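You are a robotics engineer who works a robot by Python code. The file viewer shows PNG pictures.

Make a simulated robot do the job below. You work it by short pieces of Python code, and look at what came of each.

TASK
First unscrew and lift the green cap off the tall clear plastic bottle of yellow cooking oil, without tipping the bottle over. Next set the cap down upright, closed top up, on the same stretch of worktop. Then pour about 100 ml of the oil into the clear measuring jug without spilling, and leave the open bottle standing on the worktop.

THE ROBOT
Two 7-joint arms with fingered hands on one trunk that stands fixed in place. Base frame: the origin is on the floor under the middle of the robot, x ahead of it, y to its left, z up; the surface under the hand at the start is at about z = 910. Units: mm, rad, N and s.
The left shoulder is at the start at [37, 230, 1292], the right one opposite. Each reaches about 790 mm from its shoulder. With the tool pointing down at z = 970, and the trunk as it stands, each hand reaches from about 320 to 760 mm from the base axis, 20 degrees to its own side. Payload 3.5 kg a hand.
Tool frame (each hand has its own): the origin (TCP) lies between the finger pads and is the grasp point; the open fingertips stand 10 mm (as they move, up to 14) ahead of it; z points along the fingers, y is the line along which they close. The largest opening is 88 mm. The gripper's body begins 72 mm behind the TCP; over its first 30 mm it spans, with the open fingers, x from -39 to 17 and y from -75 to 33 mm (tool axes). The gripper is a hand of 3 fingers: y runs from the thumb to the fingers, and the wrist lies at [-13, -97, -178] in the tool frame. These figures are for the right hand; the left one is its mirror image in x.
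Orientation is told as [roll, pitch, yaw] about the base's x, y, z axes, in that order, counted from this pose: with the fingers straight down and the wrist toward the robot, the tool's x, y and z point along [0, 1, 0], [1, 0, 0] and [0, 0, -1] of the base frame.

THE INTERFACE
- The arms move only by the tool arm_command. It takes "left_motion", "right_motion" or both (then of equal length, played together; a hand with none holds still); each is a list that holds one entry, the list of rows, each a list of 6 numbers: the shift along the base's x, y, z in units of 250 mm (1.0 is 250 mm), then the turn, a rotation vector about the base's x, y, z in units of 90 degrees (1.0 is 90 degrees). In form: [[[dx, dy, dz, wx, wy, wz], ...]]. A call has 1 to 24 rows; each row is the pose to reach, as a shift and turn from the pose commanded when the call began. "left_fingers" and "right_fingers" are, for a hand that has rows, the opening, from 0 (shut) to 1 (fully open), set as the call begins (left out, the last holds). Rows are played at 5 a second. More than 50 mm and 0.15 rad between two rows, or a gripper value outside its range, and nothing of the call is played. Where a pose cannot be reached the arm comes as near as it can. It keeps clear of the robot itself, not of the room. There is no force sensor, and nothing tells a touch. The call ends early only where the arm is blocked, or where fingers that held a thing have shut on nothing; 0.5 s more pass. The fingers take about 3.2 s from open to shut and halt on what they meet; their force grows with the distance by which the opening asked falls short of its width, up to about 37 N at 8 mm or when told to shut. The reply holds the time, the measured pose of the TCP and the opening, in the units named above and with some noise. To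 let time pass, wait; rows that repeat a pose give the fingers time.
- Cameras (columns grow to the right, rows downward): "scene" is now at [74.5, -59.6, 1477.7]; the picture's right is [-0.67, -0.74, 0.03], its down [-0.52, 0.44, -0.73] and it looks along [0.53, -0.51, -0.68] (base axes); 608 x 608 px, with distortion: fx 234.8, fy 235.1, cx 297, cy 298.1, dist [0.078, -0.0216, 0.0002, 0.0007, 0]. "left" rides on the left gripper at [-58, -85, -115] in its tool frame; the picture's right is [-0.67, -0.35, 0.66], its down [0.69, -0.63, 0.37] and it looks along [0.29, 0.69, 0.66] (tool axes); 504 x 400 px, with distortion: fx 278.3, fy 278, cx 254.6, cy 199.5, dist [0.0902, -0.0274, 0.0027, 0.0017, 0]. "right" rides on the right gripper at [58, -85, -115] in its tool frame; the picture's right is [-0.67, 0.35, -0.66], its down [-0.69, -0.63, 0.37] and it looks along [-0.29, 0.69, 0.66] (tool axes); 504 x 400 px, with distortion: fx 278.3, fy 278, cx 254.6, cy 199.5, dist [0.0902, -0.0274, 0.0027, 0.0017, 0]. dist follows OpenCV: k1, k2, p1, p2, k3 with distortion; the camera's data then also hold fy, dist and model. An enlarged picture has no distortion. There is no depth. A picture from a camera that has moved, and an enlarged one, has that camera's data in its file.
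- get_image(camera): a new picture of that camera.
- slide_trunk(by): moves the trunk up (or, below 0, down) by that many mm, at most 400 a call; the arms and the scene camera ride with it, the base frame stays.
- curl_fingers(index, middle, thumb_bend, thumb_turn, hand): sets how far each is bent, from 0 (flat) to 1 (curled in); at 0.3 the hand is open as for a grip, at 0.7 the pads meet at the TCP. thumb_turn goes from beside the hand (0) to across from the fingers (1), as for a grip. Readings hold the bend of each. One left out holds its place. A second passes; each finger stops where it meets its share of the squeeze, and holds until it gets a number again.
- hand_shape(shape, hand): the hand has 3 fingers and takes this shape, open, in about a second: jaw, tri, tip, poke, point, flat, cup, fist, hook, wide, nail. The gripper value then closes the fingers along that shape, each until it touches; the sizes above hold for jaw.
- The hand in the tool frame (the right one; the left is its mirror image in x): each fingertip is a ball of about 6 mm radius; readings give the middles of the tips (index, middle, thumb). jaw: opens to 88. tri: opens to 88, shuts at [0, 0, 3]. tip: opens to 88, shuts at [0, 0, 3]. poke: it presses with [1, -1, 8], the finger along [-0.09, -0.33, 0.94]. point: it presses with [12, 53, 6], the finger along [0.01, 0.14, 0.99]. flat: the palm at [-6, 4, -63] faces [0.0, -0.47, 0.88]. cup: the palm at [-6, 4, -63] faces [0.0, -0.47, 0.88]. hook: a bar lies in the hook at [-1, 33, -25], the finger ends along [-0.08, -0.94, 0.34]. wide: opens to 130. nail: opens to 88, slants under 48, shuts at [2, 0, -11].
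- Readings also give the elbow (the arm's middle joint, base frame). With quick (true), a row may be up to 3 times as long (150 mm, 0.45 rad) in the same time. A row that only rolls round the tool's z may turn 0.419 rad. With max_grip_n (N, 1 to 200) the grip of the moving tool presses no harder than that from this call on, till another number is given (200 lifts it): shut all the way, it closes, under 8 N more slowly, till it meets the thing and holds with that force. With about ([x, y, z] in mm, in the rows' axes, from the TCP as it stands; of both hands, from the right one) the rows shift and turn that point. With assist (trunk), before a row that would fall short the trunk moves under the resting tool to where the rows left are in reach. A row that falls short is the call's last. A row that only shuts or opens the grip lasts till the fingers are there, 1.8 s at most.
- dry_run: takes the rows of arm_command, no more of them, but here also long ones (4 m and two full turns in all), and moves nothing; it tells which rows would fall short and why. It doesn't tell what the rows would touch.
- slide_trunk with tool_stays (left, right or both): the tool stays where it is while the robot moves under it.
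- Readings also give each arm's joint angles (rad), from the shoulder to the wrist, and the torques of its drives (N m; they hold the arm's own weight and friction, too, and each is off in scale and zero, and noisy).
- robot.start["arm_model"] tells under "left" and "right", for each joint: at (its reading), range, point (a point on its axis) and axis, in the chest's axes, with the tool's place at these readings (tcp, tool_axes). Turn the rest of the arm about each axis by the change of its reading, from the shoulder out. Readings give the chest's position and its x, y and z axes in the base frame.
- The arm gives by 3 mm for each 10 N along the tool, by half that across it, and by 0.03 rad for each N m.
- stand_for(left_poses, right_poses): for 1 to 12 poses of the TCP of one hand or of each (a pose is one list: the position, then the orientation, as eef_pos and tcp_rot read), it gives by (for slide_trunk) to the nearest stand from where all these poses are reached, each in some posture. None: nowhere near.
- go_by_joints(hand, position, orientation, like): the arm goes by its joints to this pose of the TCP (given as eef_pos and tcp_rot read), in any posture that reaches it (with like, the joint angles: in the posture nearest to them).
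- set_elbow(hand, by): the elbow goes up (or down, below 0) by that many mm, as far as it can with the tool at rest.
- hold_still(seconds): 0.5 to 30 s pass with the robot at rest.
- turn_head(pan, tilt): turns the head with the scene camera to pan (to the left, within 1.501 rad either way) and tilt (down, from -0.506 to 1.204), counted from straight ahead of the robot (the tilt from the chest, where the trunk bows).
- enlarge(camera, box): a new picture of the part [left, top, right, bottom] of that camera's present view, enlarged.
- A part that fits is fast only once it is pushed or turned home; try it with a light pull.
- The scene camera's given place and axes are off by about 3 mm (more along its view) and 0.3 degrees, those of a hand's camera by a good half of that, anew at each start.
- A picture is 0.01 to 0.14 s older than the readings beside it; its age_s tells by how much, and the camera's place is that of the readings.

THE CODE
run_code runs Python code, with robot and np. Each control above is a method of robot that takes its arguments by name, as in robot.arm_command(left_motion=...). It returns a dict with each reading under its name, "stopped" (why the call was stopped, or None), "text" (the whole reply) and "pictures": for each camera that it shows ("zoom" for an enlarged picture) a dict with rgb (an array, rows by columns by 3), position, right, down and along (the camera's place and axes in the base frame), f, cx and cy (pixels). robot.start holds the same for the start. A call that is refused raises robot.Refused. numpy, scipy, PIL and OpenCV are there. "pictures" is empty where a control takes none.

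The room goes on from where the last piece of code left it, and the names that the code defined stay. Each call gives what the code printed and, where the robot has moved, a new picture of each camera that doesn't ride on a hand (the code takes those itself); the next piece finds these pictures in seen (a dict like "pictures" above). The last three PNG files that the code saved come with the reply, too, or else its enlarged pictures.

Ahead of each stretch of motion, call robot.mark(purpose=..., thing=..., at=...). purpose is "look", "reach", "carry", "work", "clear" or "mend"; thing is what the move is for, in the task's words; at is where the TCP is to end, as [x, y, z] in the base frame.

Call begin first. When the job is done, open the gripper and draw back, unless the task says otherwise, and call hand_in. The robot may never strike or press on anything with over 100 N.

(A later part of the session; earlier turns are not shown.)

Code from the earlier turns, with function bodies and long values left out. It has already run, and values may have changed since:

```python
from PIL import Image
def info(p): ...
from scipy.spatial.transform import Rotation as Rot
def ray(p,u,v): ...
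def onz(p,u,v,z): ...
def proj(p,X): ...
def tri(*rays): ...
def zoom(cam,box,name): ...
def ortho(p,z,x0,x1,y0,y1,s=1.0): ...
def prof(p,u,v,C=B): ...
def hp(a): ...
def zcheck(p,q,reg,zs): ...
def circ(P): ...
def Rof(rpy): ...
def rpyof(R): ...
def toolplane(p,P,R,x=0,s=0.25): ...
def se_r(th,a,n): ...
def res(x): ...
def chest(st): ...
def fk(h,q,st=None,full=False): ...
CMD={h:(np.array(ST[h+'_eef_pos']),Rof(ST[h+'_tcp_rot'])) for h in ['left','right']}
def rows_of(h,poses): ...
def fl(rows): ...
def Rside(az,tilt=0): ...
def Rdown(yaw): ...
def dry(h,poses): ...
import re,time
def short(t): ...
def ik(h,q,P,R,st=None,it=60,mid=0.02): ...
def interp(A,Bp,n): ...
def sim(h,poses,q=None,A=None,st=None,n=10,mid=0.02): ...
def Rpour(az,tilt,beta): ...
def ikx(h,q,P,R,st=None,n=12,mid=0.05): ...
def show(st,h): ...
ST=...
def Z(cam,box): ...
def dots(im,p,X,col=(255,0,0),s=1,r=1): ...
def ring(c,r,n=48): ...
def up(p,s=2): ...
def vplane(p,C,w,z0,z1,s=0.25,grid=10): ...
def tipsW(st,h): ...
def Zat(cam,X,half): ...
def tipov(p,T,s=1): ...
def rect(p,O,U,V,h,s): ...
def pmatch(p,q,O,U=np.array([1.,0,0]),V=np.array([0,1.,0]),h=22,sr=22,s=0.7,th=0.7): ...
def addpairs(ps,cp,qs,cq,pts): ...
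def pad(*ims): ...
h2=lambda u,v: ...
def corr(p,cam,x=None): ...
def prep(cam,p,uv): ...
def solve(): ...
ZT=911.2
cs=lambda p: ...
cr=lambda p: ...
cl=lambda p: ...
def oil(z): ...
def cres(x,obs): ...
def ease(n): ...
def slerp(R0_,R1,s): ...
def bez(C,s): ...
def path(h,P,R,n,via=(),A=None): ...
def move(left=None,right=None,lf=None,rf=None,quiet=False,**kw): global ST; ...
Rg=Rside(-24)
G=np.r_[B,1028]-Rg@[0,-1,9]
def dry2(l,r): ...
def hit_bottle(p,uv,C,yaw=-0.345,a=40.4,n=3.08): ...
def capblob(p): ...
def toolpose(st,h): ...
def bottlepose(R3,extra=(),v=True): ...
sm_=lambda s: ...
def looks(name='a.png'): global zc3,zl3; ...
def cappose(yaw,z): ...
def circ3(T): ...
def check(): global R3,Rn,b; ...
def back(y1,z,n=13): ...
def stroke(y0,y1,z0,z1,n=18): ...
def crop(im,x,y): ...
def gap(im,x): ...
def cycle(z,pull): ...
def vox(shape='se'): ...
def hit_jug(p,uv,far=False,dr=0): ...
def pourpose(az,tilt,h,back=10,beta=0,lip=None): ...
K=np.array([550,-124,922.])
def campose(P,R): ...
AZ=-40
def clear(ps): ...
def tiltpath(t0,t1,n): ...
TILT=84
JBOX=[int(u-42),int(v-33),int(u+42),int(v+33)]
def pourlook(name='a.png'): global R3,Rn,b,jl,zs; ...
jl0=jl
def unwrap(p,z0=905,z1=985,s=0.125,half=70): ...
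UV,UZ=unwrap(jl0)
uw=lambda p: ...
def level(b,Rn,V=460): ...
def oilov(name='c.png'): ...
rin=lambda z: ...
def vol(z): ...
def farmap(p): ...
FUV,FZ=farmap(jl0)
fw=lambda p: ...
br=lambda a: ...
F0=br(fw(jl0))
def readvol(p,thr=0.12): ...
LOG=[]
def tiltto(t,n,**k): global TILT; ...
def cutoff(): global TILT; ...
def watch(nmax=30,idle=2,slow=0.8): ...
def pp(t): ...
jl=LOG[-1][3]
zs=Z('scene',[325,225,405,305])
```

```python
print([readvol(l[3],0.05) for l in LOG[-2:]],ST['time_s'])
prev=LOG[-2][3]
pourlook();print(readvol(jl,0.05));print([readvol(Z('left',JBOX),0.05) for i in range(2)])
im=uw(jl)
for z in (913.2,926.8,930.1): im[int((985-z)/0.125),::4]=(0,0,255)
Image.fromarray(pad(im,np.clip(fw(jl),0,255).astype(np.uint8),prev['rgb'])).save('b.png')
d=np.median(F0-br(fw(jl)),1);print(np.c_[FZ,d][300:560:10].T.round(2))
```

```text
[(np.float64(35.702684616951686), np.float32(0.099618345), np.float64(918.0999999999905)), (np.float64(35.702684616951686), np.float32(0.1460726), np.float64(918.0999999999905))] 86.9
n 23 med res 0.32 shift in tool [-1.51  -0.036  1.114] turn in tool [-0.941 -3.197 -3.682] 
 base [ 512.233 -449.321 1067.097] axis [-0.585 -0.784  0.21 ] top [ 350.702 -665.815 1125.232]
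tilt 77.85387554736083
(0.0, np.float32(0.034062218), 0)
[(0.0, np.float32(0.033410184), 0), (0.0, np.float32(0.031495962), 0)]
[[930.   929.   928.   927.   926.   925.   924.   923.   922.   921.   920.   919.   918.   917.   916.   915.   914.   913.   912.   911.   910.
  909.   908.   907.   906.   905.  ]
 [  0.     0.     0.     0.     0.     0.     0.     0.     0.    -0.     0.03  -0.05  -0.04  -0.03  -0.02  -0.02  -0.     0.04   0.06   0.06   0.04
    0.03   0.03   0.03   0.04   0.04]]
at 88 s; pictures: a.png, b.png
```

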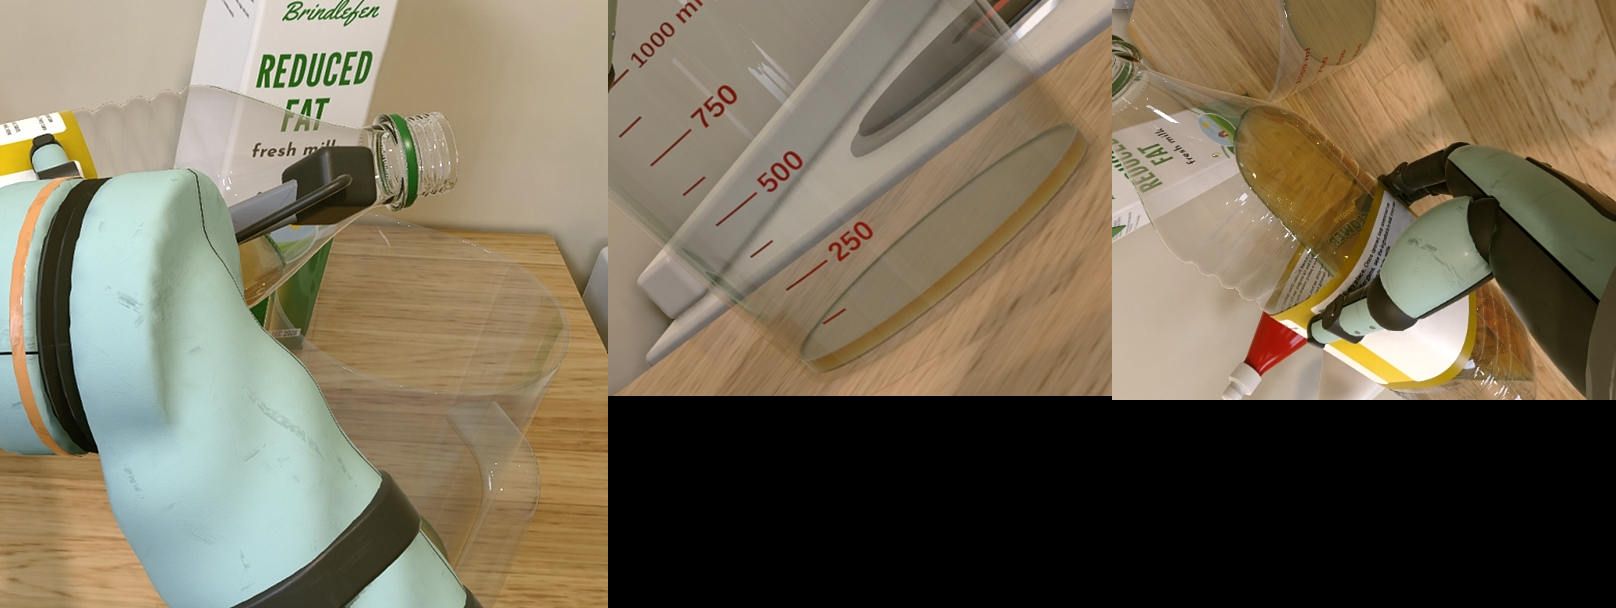

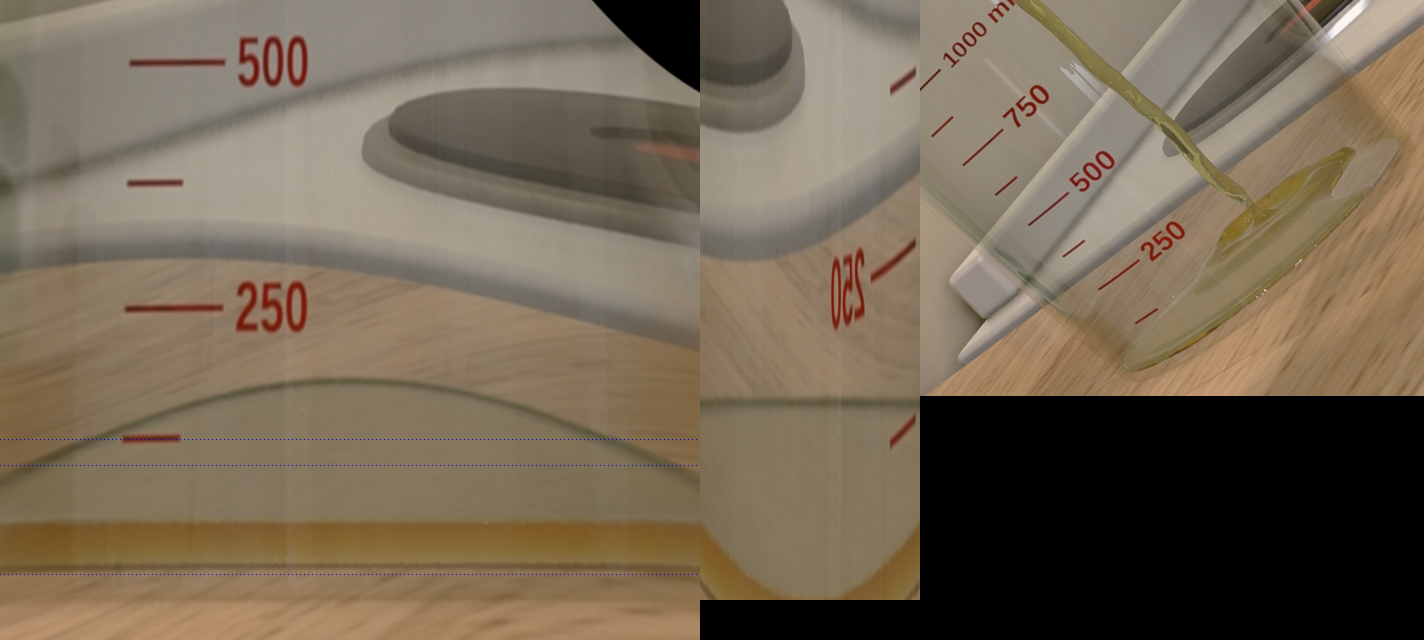

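```python
gr=lambda a:np.log((a[...,1]+3)/(a[...,0]+3))
G0=gr(fw(jl0));
def readvol(p):
    a=uw(p).astype(np.float32)+1;m=((a[...,1]/a[...,0]<0.80)&(a[...,2]/a[...,0]<0.47)).mean(1)
    k=(UZ<940)&(UZ>915);i=np.flatnonzero(k&(m>0.5));zn=UZ[i[0]] if len(i) else 915.
    d=np.median(gr(fw(p))-G0,1);d-=np.median(d[:60]);i=np.flatnonzero(d>0.05);zf=FZ[i[0]]-0.5 if len(i) else 913.2
    return vol((zn+zf)/2),round(zn,1),round(zf,1)
t0=time.time()
for p in (jl0,prev,LOG[-1][3],jl): print(readvol(p))
print(time.time()-t0,uw(jl)[[400,480,510,528,540,555],350])
```

```text
(6.524996737615352, 915.0, 913.2)
(6.524996737615352, 915.0, 913.2)
(6.524996737615352, 915.0, 913.2)
(np.float64(46.07550651232577), np.float64(919.6), np.float64(919.4))
0.027601242065429688 [[133 119  94]
 [135 119  94]
 [133 118  92]
 [129  94  47]
 [132 102  50]
 [138 113  66]]
at 88 s; pictures: none, as the robot has not moved
```

```python
LG0=np.log(fw(jl0)+3)
def readvol(p,v=False):
    a=uw(p).astype(np.float32)+1;m=((a[...,1]/a[...,0]<0.80)&(a[...,2]/a[...,0]<0.47)).mean(1)
    k=(UZ<940)&(UZ>915);i=np.flatnonzero(k&(m>0.5));zn=UZ[i[0]]+0.2 if len(i) else 915.
    D=np.log(fw(p)+3)-LG0;D-=np.median(D[:200].reshape(-1,3),0);d=np.median(np.linalg.norm(D,axis=2),1)
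    if v: print(d[280:480:10].round(2))
    i=np.flatnonzero((d>0.08)&(FZ<936));zf=FZ[i[0]]-0.6 if len(i) else 913.2
    return float(vol((zn+zf)/2)),round(float(zn),1),round(float(zf),1)
for p in (jl0,prev,LOG[-1][3],jl): print(readvol(p,True))
```

```text
[0. 0. 0. 0. 0. 0. 0. 0. 0. 0. 0. 0. 0. 0. 0. 0. 0. 0. 0. 0.]
(6.524996737615352, 915.0, 913.2)
[0.03 0.02 0.02 0.02 0.02 0.02 0.01 0.01 0.01 0.01 0.01 0.01 0.03 0.03 0.18 0.48 0.36 0.31 0.2  0.28]
(84.10989986781932, 915.0, 934.3)
[0.02 0.02 0.02 0.02 0.01 0.01 0.01 0.01 0.01 0.01 0.01 0.01 0.02 0.02 0.11 0.21 0.13 0.15 0.18 0.36]
(22.53678722798652, 915.0, 917.6)
[0.01 0.01 0.01 0.01 0.01 0.01 0.01 0.01 0.01 0.01 0.01 0.02 0.49 0.21 0.07 0.06 0.07 0.06 0.05 0.19]
(48.65137719109148, 919.8, 919.9)
at 88 s; pictures: none, as the robot has not moved
```

```python
def readvol(p):
    a=uw(p).astype(np.float32)+1;m=((a[...,1]/a[...,0]<0.80)&(a[...,2]/a[...,0]<0.47)).mean(1)
    k=(UZ<940)&(UZ>915);i=np.flatnonzero(k&(m>0.5));zn=UZ[i[0]]+0.2 if len(i) else 915.
    D=np.log(fw(p)+3)-LG0;D-=np.median(D[:200].reshape(-1,3),0);d=np.median(np.linalg.norm(D,axis=2),1)
    i=np.flatnonzero((d>0.08)&(FZ<931.5));zf=FZ[i[0]]-0.6 if len(i) else zn
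    return float(vol((zn+zf)/2)),round(float(zn),1),round(float(zf),1)
def pour(V0,tmax=95.2):
    H=[V0,V0];since=0
    for i in range(45):
        p=robot.enlarge(camera='left',box=JBOX)['pictures']['zoom'];V,zn,zf=readvol(p);H.append(V);since+=1
        rate=max(0,(H[-1]-H[-3])/2,H[-1]-H[-2] if i==0 else 0);LOG.append((None,V,TILT,p));print((round(TILT,1),round(V),zn,zf),end=' ')
        if V+2.0*rate>=99: cutoff();return 'cut'
        if since>=3 and rate<1.2 and V<92:
            if TILT+0.5>tmax: return 'limit'
            tiltto(TILT+0.5,2,quiet=True);since=0
    cutoff();return 'long'
robot.mark(purpose='work',thing='oil into the measuring jug',at=pp(93.3)[0].tolist())
n0=len(LOG);tiltto(93.3,14,quiet=True);print(ST['time_s']);print(pour(48.6),ST['time_s'])
pourlook();print(readvol(jl))
Image.fromarray(pad(*[l[3]['rgb'] for l in LOG[n0:][-3:]])).save('b.png')
```

```text
90.7
(93.3, 43, 919.6, 918.7) (93.3, 46, 920.1, 919.0) (93.3, 49, 920.5, 919.3) (93.3, 52, 920.8, 919.9) (93.3, 52, 920.7, 920.0) (93.3, 57, 921.7, 920.4) (93.3, 58, 921.8, 920.5) (93.3, 64, 922.6, 921.4) (93.3, 64, 922.6, 921.4) (93.3, 67, 922.7, 921.9) (93.8, 71, 923.1, 922.8) (93.8, 77, 924.1, 923.4) (93.8, 75, 924.1, 922.8) (93.8, 78, 924.5, 923.2) (94.3, 85, 924.8, 924.8) (94.3, 87, 925.5, 924.7) (94.3, 95, 926.5, 925.9) cut 103.6
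n 23 med res 0.16 shift in tool [-1.984  0.592  1.796] turn in tool [-0.375 -2.933 -3.485] 
 base [ 513.449 -448.807 1067.842] axis [-0.592 -0.782  0.197] top [ 349.892 -664.77  1122.162]
tilt 78.66191469301567
(101.38745493085, 926.8, 927.1)
at 104 s; pictures: scene, a.png, b.png
```

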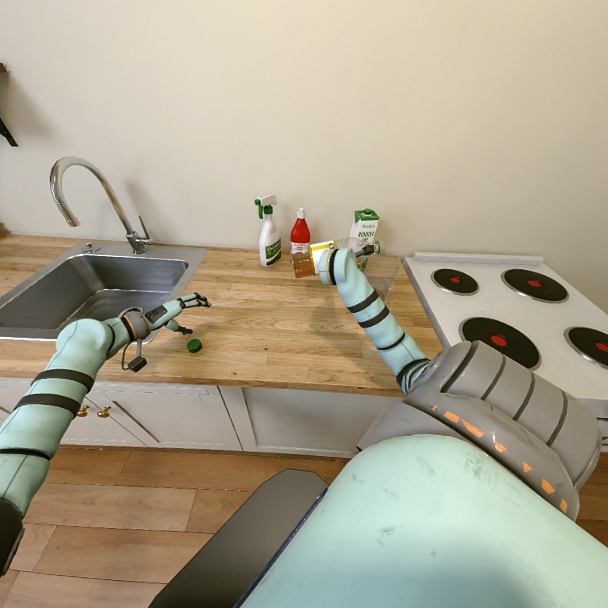

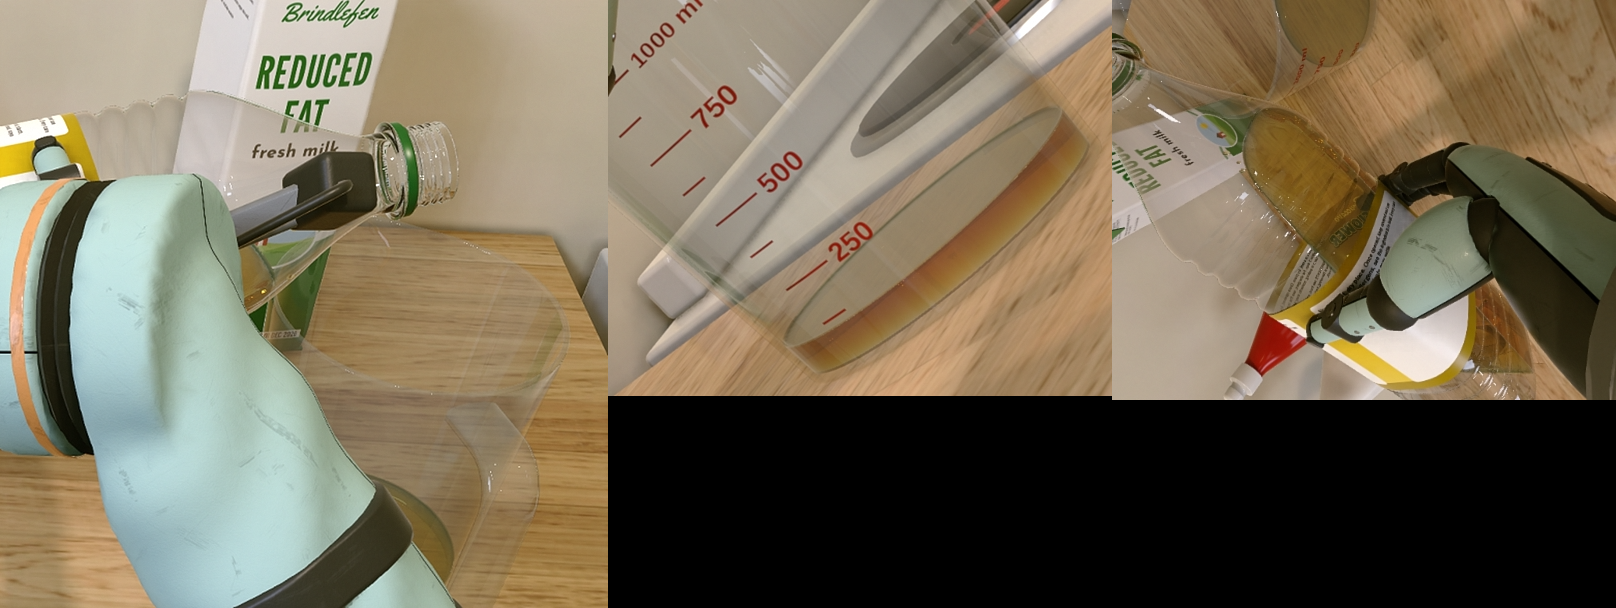

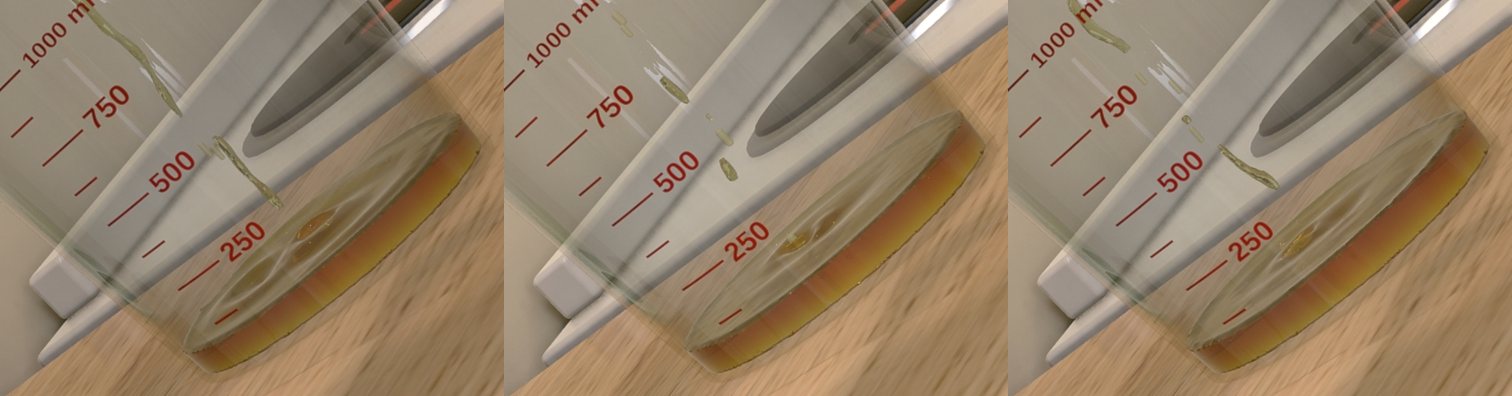

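```python
print(readvol(Z('left',JBOX)))
P0,R0_=CMD['right'];P1=G+[0,0,14];n=24
ps=[(bez([P0,P0+[25,30,-2],P1+[-15,-5,25],P1],s),Rpour(AZ+(-24-AZ)*s,TILT*(1-sm_((i+1)/21)),0)) for i,s in enumerate(ease(n))]
print(clear(ps));t=dry('right',ps);assert 'every row' in t,t
assert min(c[0] for c in clear(ps))>10 and min(c[1] for c in clear(ps))>10
robot.mark(purpose='carry',thing='open bottle of oil',at=G.tolist())
move(right=ps)
R3=robot.get_image(camera='right')['pictures']['right'];b,Rn=bottlepose(R3)
if abs(b[2]-ZT-12)<5 and Rn[2,2]>np.cos(np.radians(6)):
    w=np.cross(Rn[:,2],[0,0,1])*0.3
    move(right=path('right',G-[0,0,0.5],Rot.from_rotvec(w).as_matrix()@CMD['right'][1],5))
    R3=robot.get_image(camera='right')['pictures']['right'];b,Rn=bottlepose(R3)
zs=Z('scene',[240,210,330,300]);L3=robot.get_image(camera='left')['pictures']['left'];Image.fromarray(pad(zs['rgb'],L3['rgb'],R3['rgb'])).save('a.png')
```

```text
(101.85577562904399, 927.0, 927.1)
[(15, 116), (18, 116), (22, 115), (27, 112), (34, 105), (42, 97), (52, 89), (63, 80), (74, 71), (87, 62), (98, 54), (105, 47), (113, 40), (121, 35), (127, 30), (133, 27), (139, 24), (143, 21), (147, 19), (149, 18), (150, 16), (151, 14), (151, 13), (151, 13)]
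right t 109.5 stopped None pos [561.1, -465.3, 1041.1] rot [1.571, 0.001, -1.989] w 76.9
  err [ 0.729 -0.547 -0.9  ] [ 0.05 -0.03  0.04]
  q [0.485, 0.747, -0.588, 1.497, 1.82, 1.908, -0.553] tq [11.37, 7.16, 5.44, 3.12, -1.18, -0.59, 0.1] elbow [173.1, -417.6, 1070.3]
  tips [[4.8, 43.9, 4.2], [-8.8, 44.0, 3.1], [-3.5, -40.2, 3.3]] bend [0.35, 0.35, 0.3, 1.0] chest [-14.2, -2.4, 1262.4]
n 23 med res 0.33 shift in tool [-0.884 -1.057 -0.507] turn in tool [-1.138 -4.713 -3.063] 
 base [ 557.86  -469.099  922.967] axis [0.096 0.013 0.995] top [ 584.396 -465.607 1197.967]
right t 110.7 stopped None pos [560.8, -464.9, 1030.8] rot [1.595, 0.009, -1.99] w 76.9
  err [ 0.429 -0.147  3.3  ] [-0.31  0.17 -0.03]
  q [0.483, 0.728, -0.6, 1.447, 1.805, 1.881, -0.478] tq [9.48, 5.0, 3.67, 1.7, 0.09, -0.37, -0.1] elbow [175.6, -415.5, 1066.1]
  tips [[5.8, 44.3, 3.9], [-8.8, 44.0, 3.1], [-1.1, -40.4, 2.3]] bend [0.35, 0.35, 0.3, 0.99] chest [-15.7, -1.2, 1261.7]
n 23 med res 0.22 shift in tool [-2.053  0.903  0.935] turn in tool [-0.548 -3.286 -1.953] 
 base [ 564.669 -470.56   911.272] axis [0.04  0.008 0.999] top [ 575.799 -468.324 1187.339]
at 111 s; pictures: scene, a.png
```

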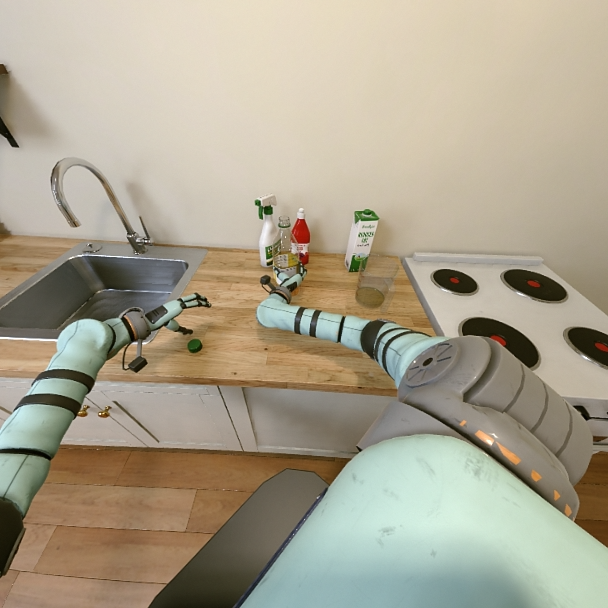

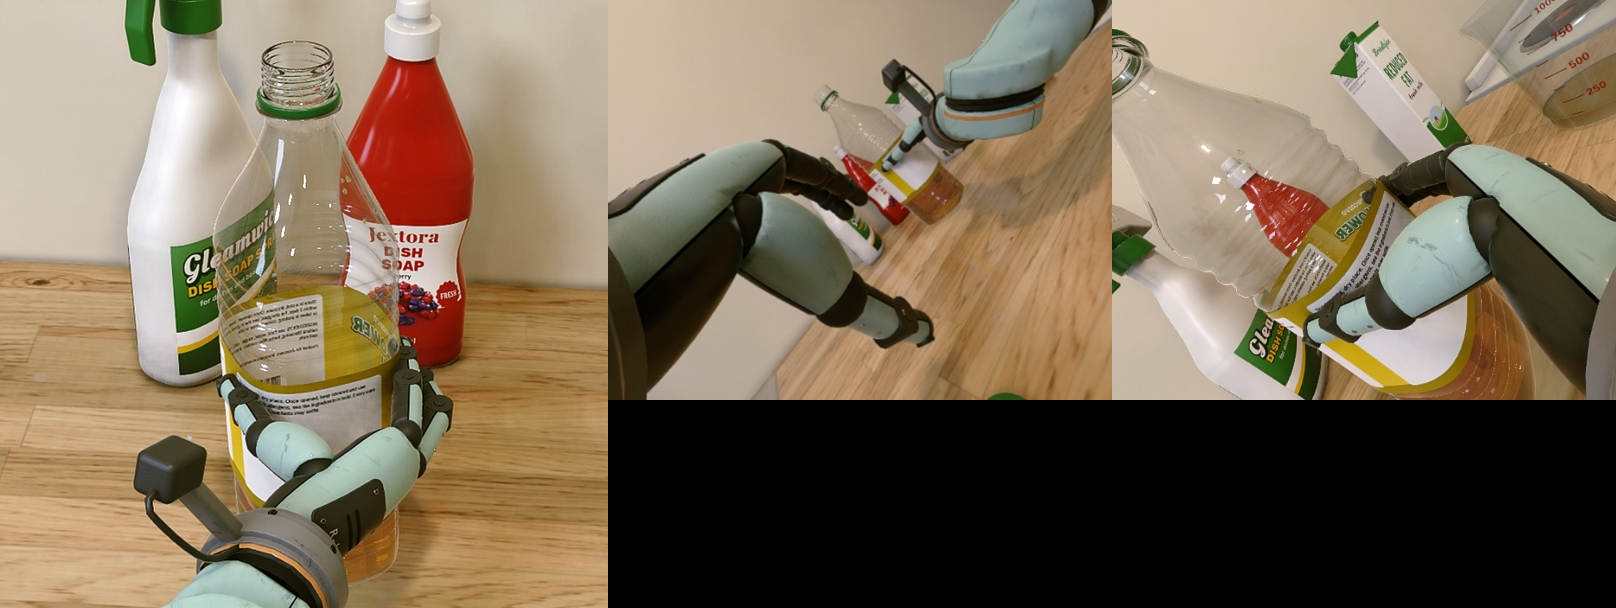

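```python
PB=np.array([425,-412,1065.])
robot.mark(purpose='clear',thing='open bottle of oil',at=PB.tolist())
move(right=[CMD['right']],rf=0.92)
assert ST['right_grip_width']>105
P0,R0_=CMD['right'];ps=path('right',PB,Rside(-20),10,via=[P0-Rg[:,2]*85]);t=dry('right',ps);assert 'every row' in t,t
move(right=ps)
zs=Z('scene',[240,180,410,350]);zj3=Z('scene',[335,240,420,325]);zc3=Zat('scene',K,25);jl=Z('left',JBOX)
Image.fromarray(pad(zs['rgb'],zj3['rgb'])).save('a.png');Image.fromarray(pad(zc3['rgb'],jl['rgb'])).save('b.png');print(readvol(jl))
```

```text
right t 112.5 stopped None pos [561.5, -465.8, 1027.4] rot [1.594, 0.012, -1.992] w 120.0
  err [ 1.129 -1.047 -0.1  ] [-0.13  0.16 -0.14]
  q [0.483, 0.724, -0.602, 1.445, 1.803, 1.881, -0.476] tq [9.72, 6.09, 4.41, 2.35, -0.41, -0.25, 0.01] elbow [177.0, -417.2, 1063.1]
  tips [[4.8, 65.0, -8.0], [-9.1, 64.5, -7.4], [-1.0, -65.8, -8.2]] bend [0.18, 0.19, 0.0, 1.0] chest [-15.2, -1.2, 1262.2]
right t 114.8 stopped None pos [423.7, -411.5, 1065.1] rot [1.57, 0.001, -1.915] w 121.3
  err [-1.3  0.5  0.1] [0.07 0.02 0.28]
  q [0.11, 0.806, -0.517, 2.129, 1.494, 2.206, -0.897] tq [5.59, 5.01, 3.91, 2.63, -0.45, -0.38, -0.01] elbow [68.9, -446.6, 1045.0]
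  tips [[4.8, 65.0, -8.0], [-9.4, 65.8, -7.2], [0.7, -65.6, -9.7]] bend [0.18, 0.19, 0.0, 1.0] chest [-15.9, -1.3, 1262.5]
(98.95334164893782, 926.6, 926.7)
at 115 s; pictures: scene, a.png, b.png
```

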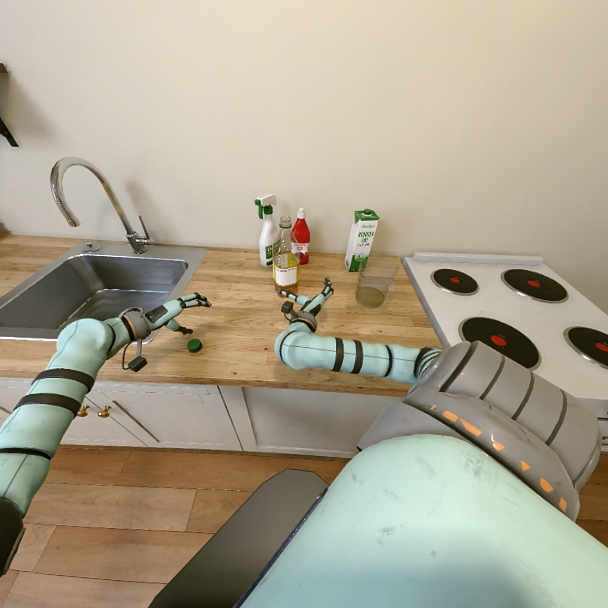

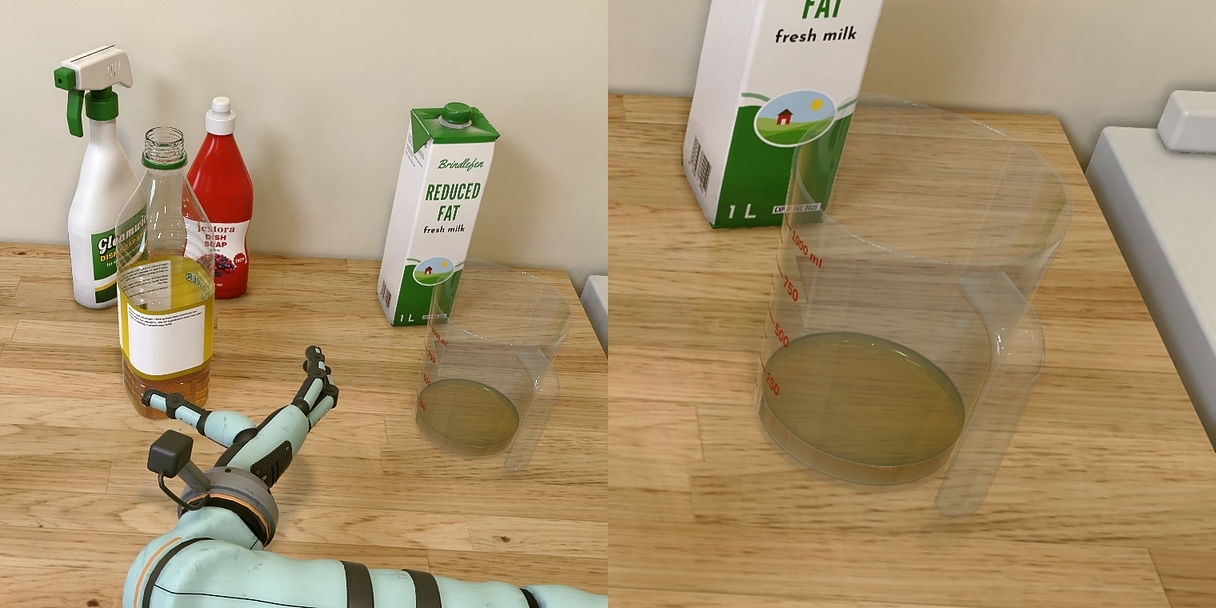

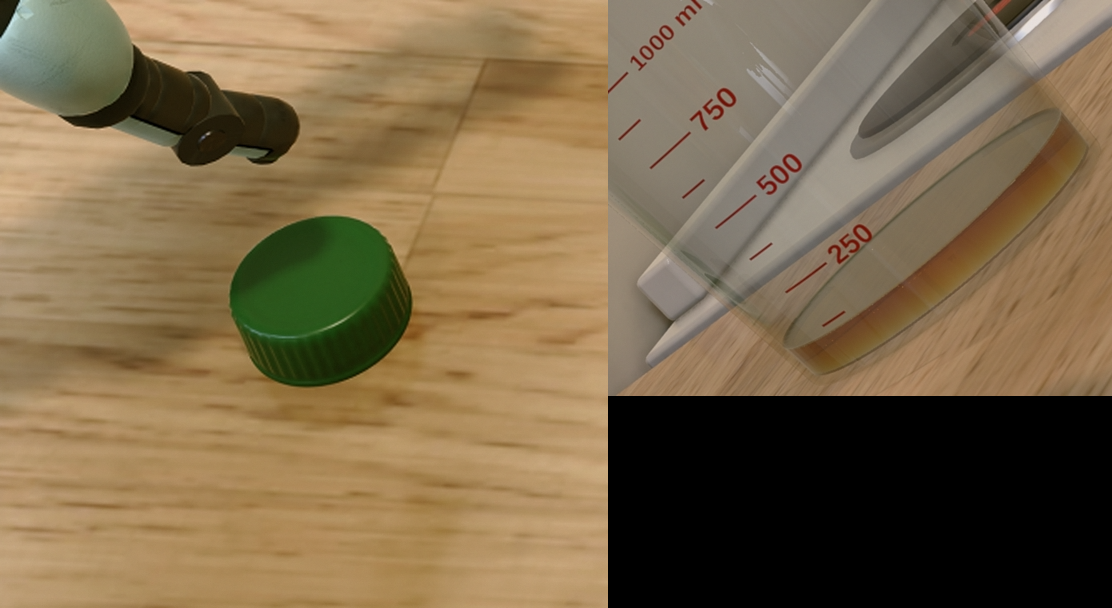

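Request:
hand_in()

```text
Handed in.
```

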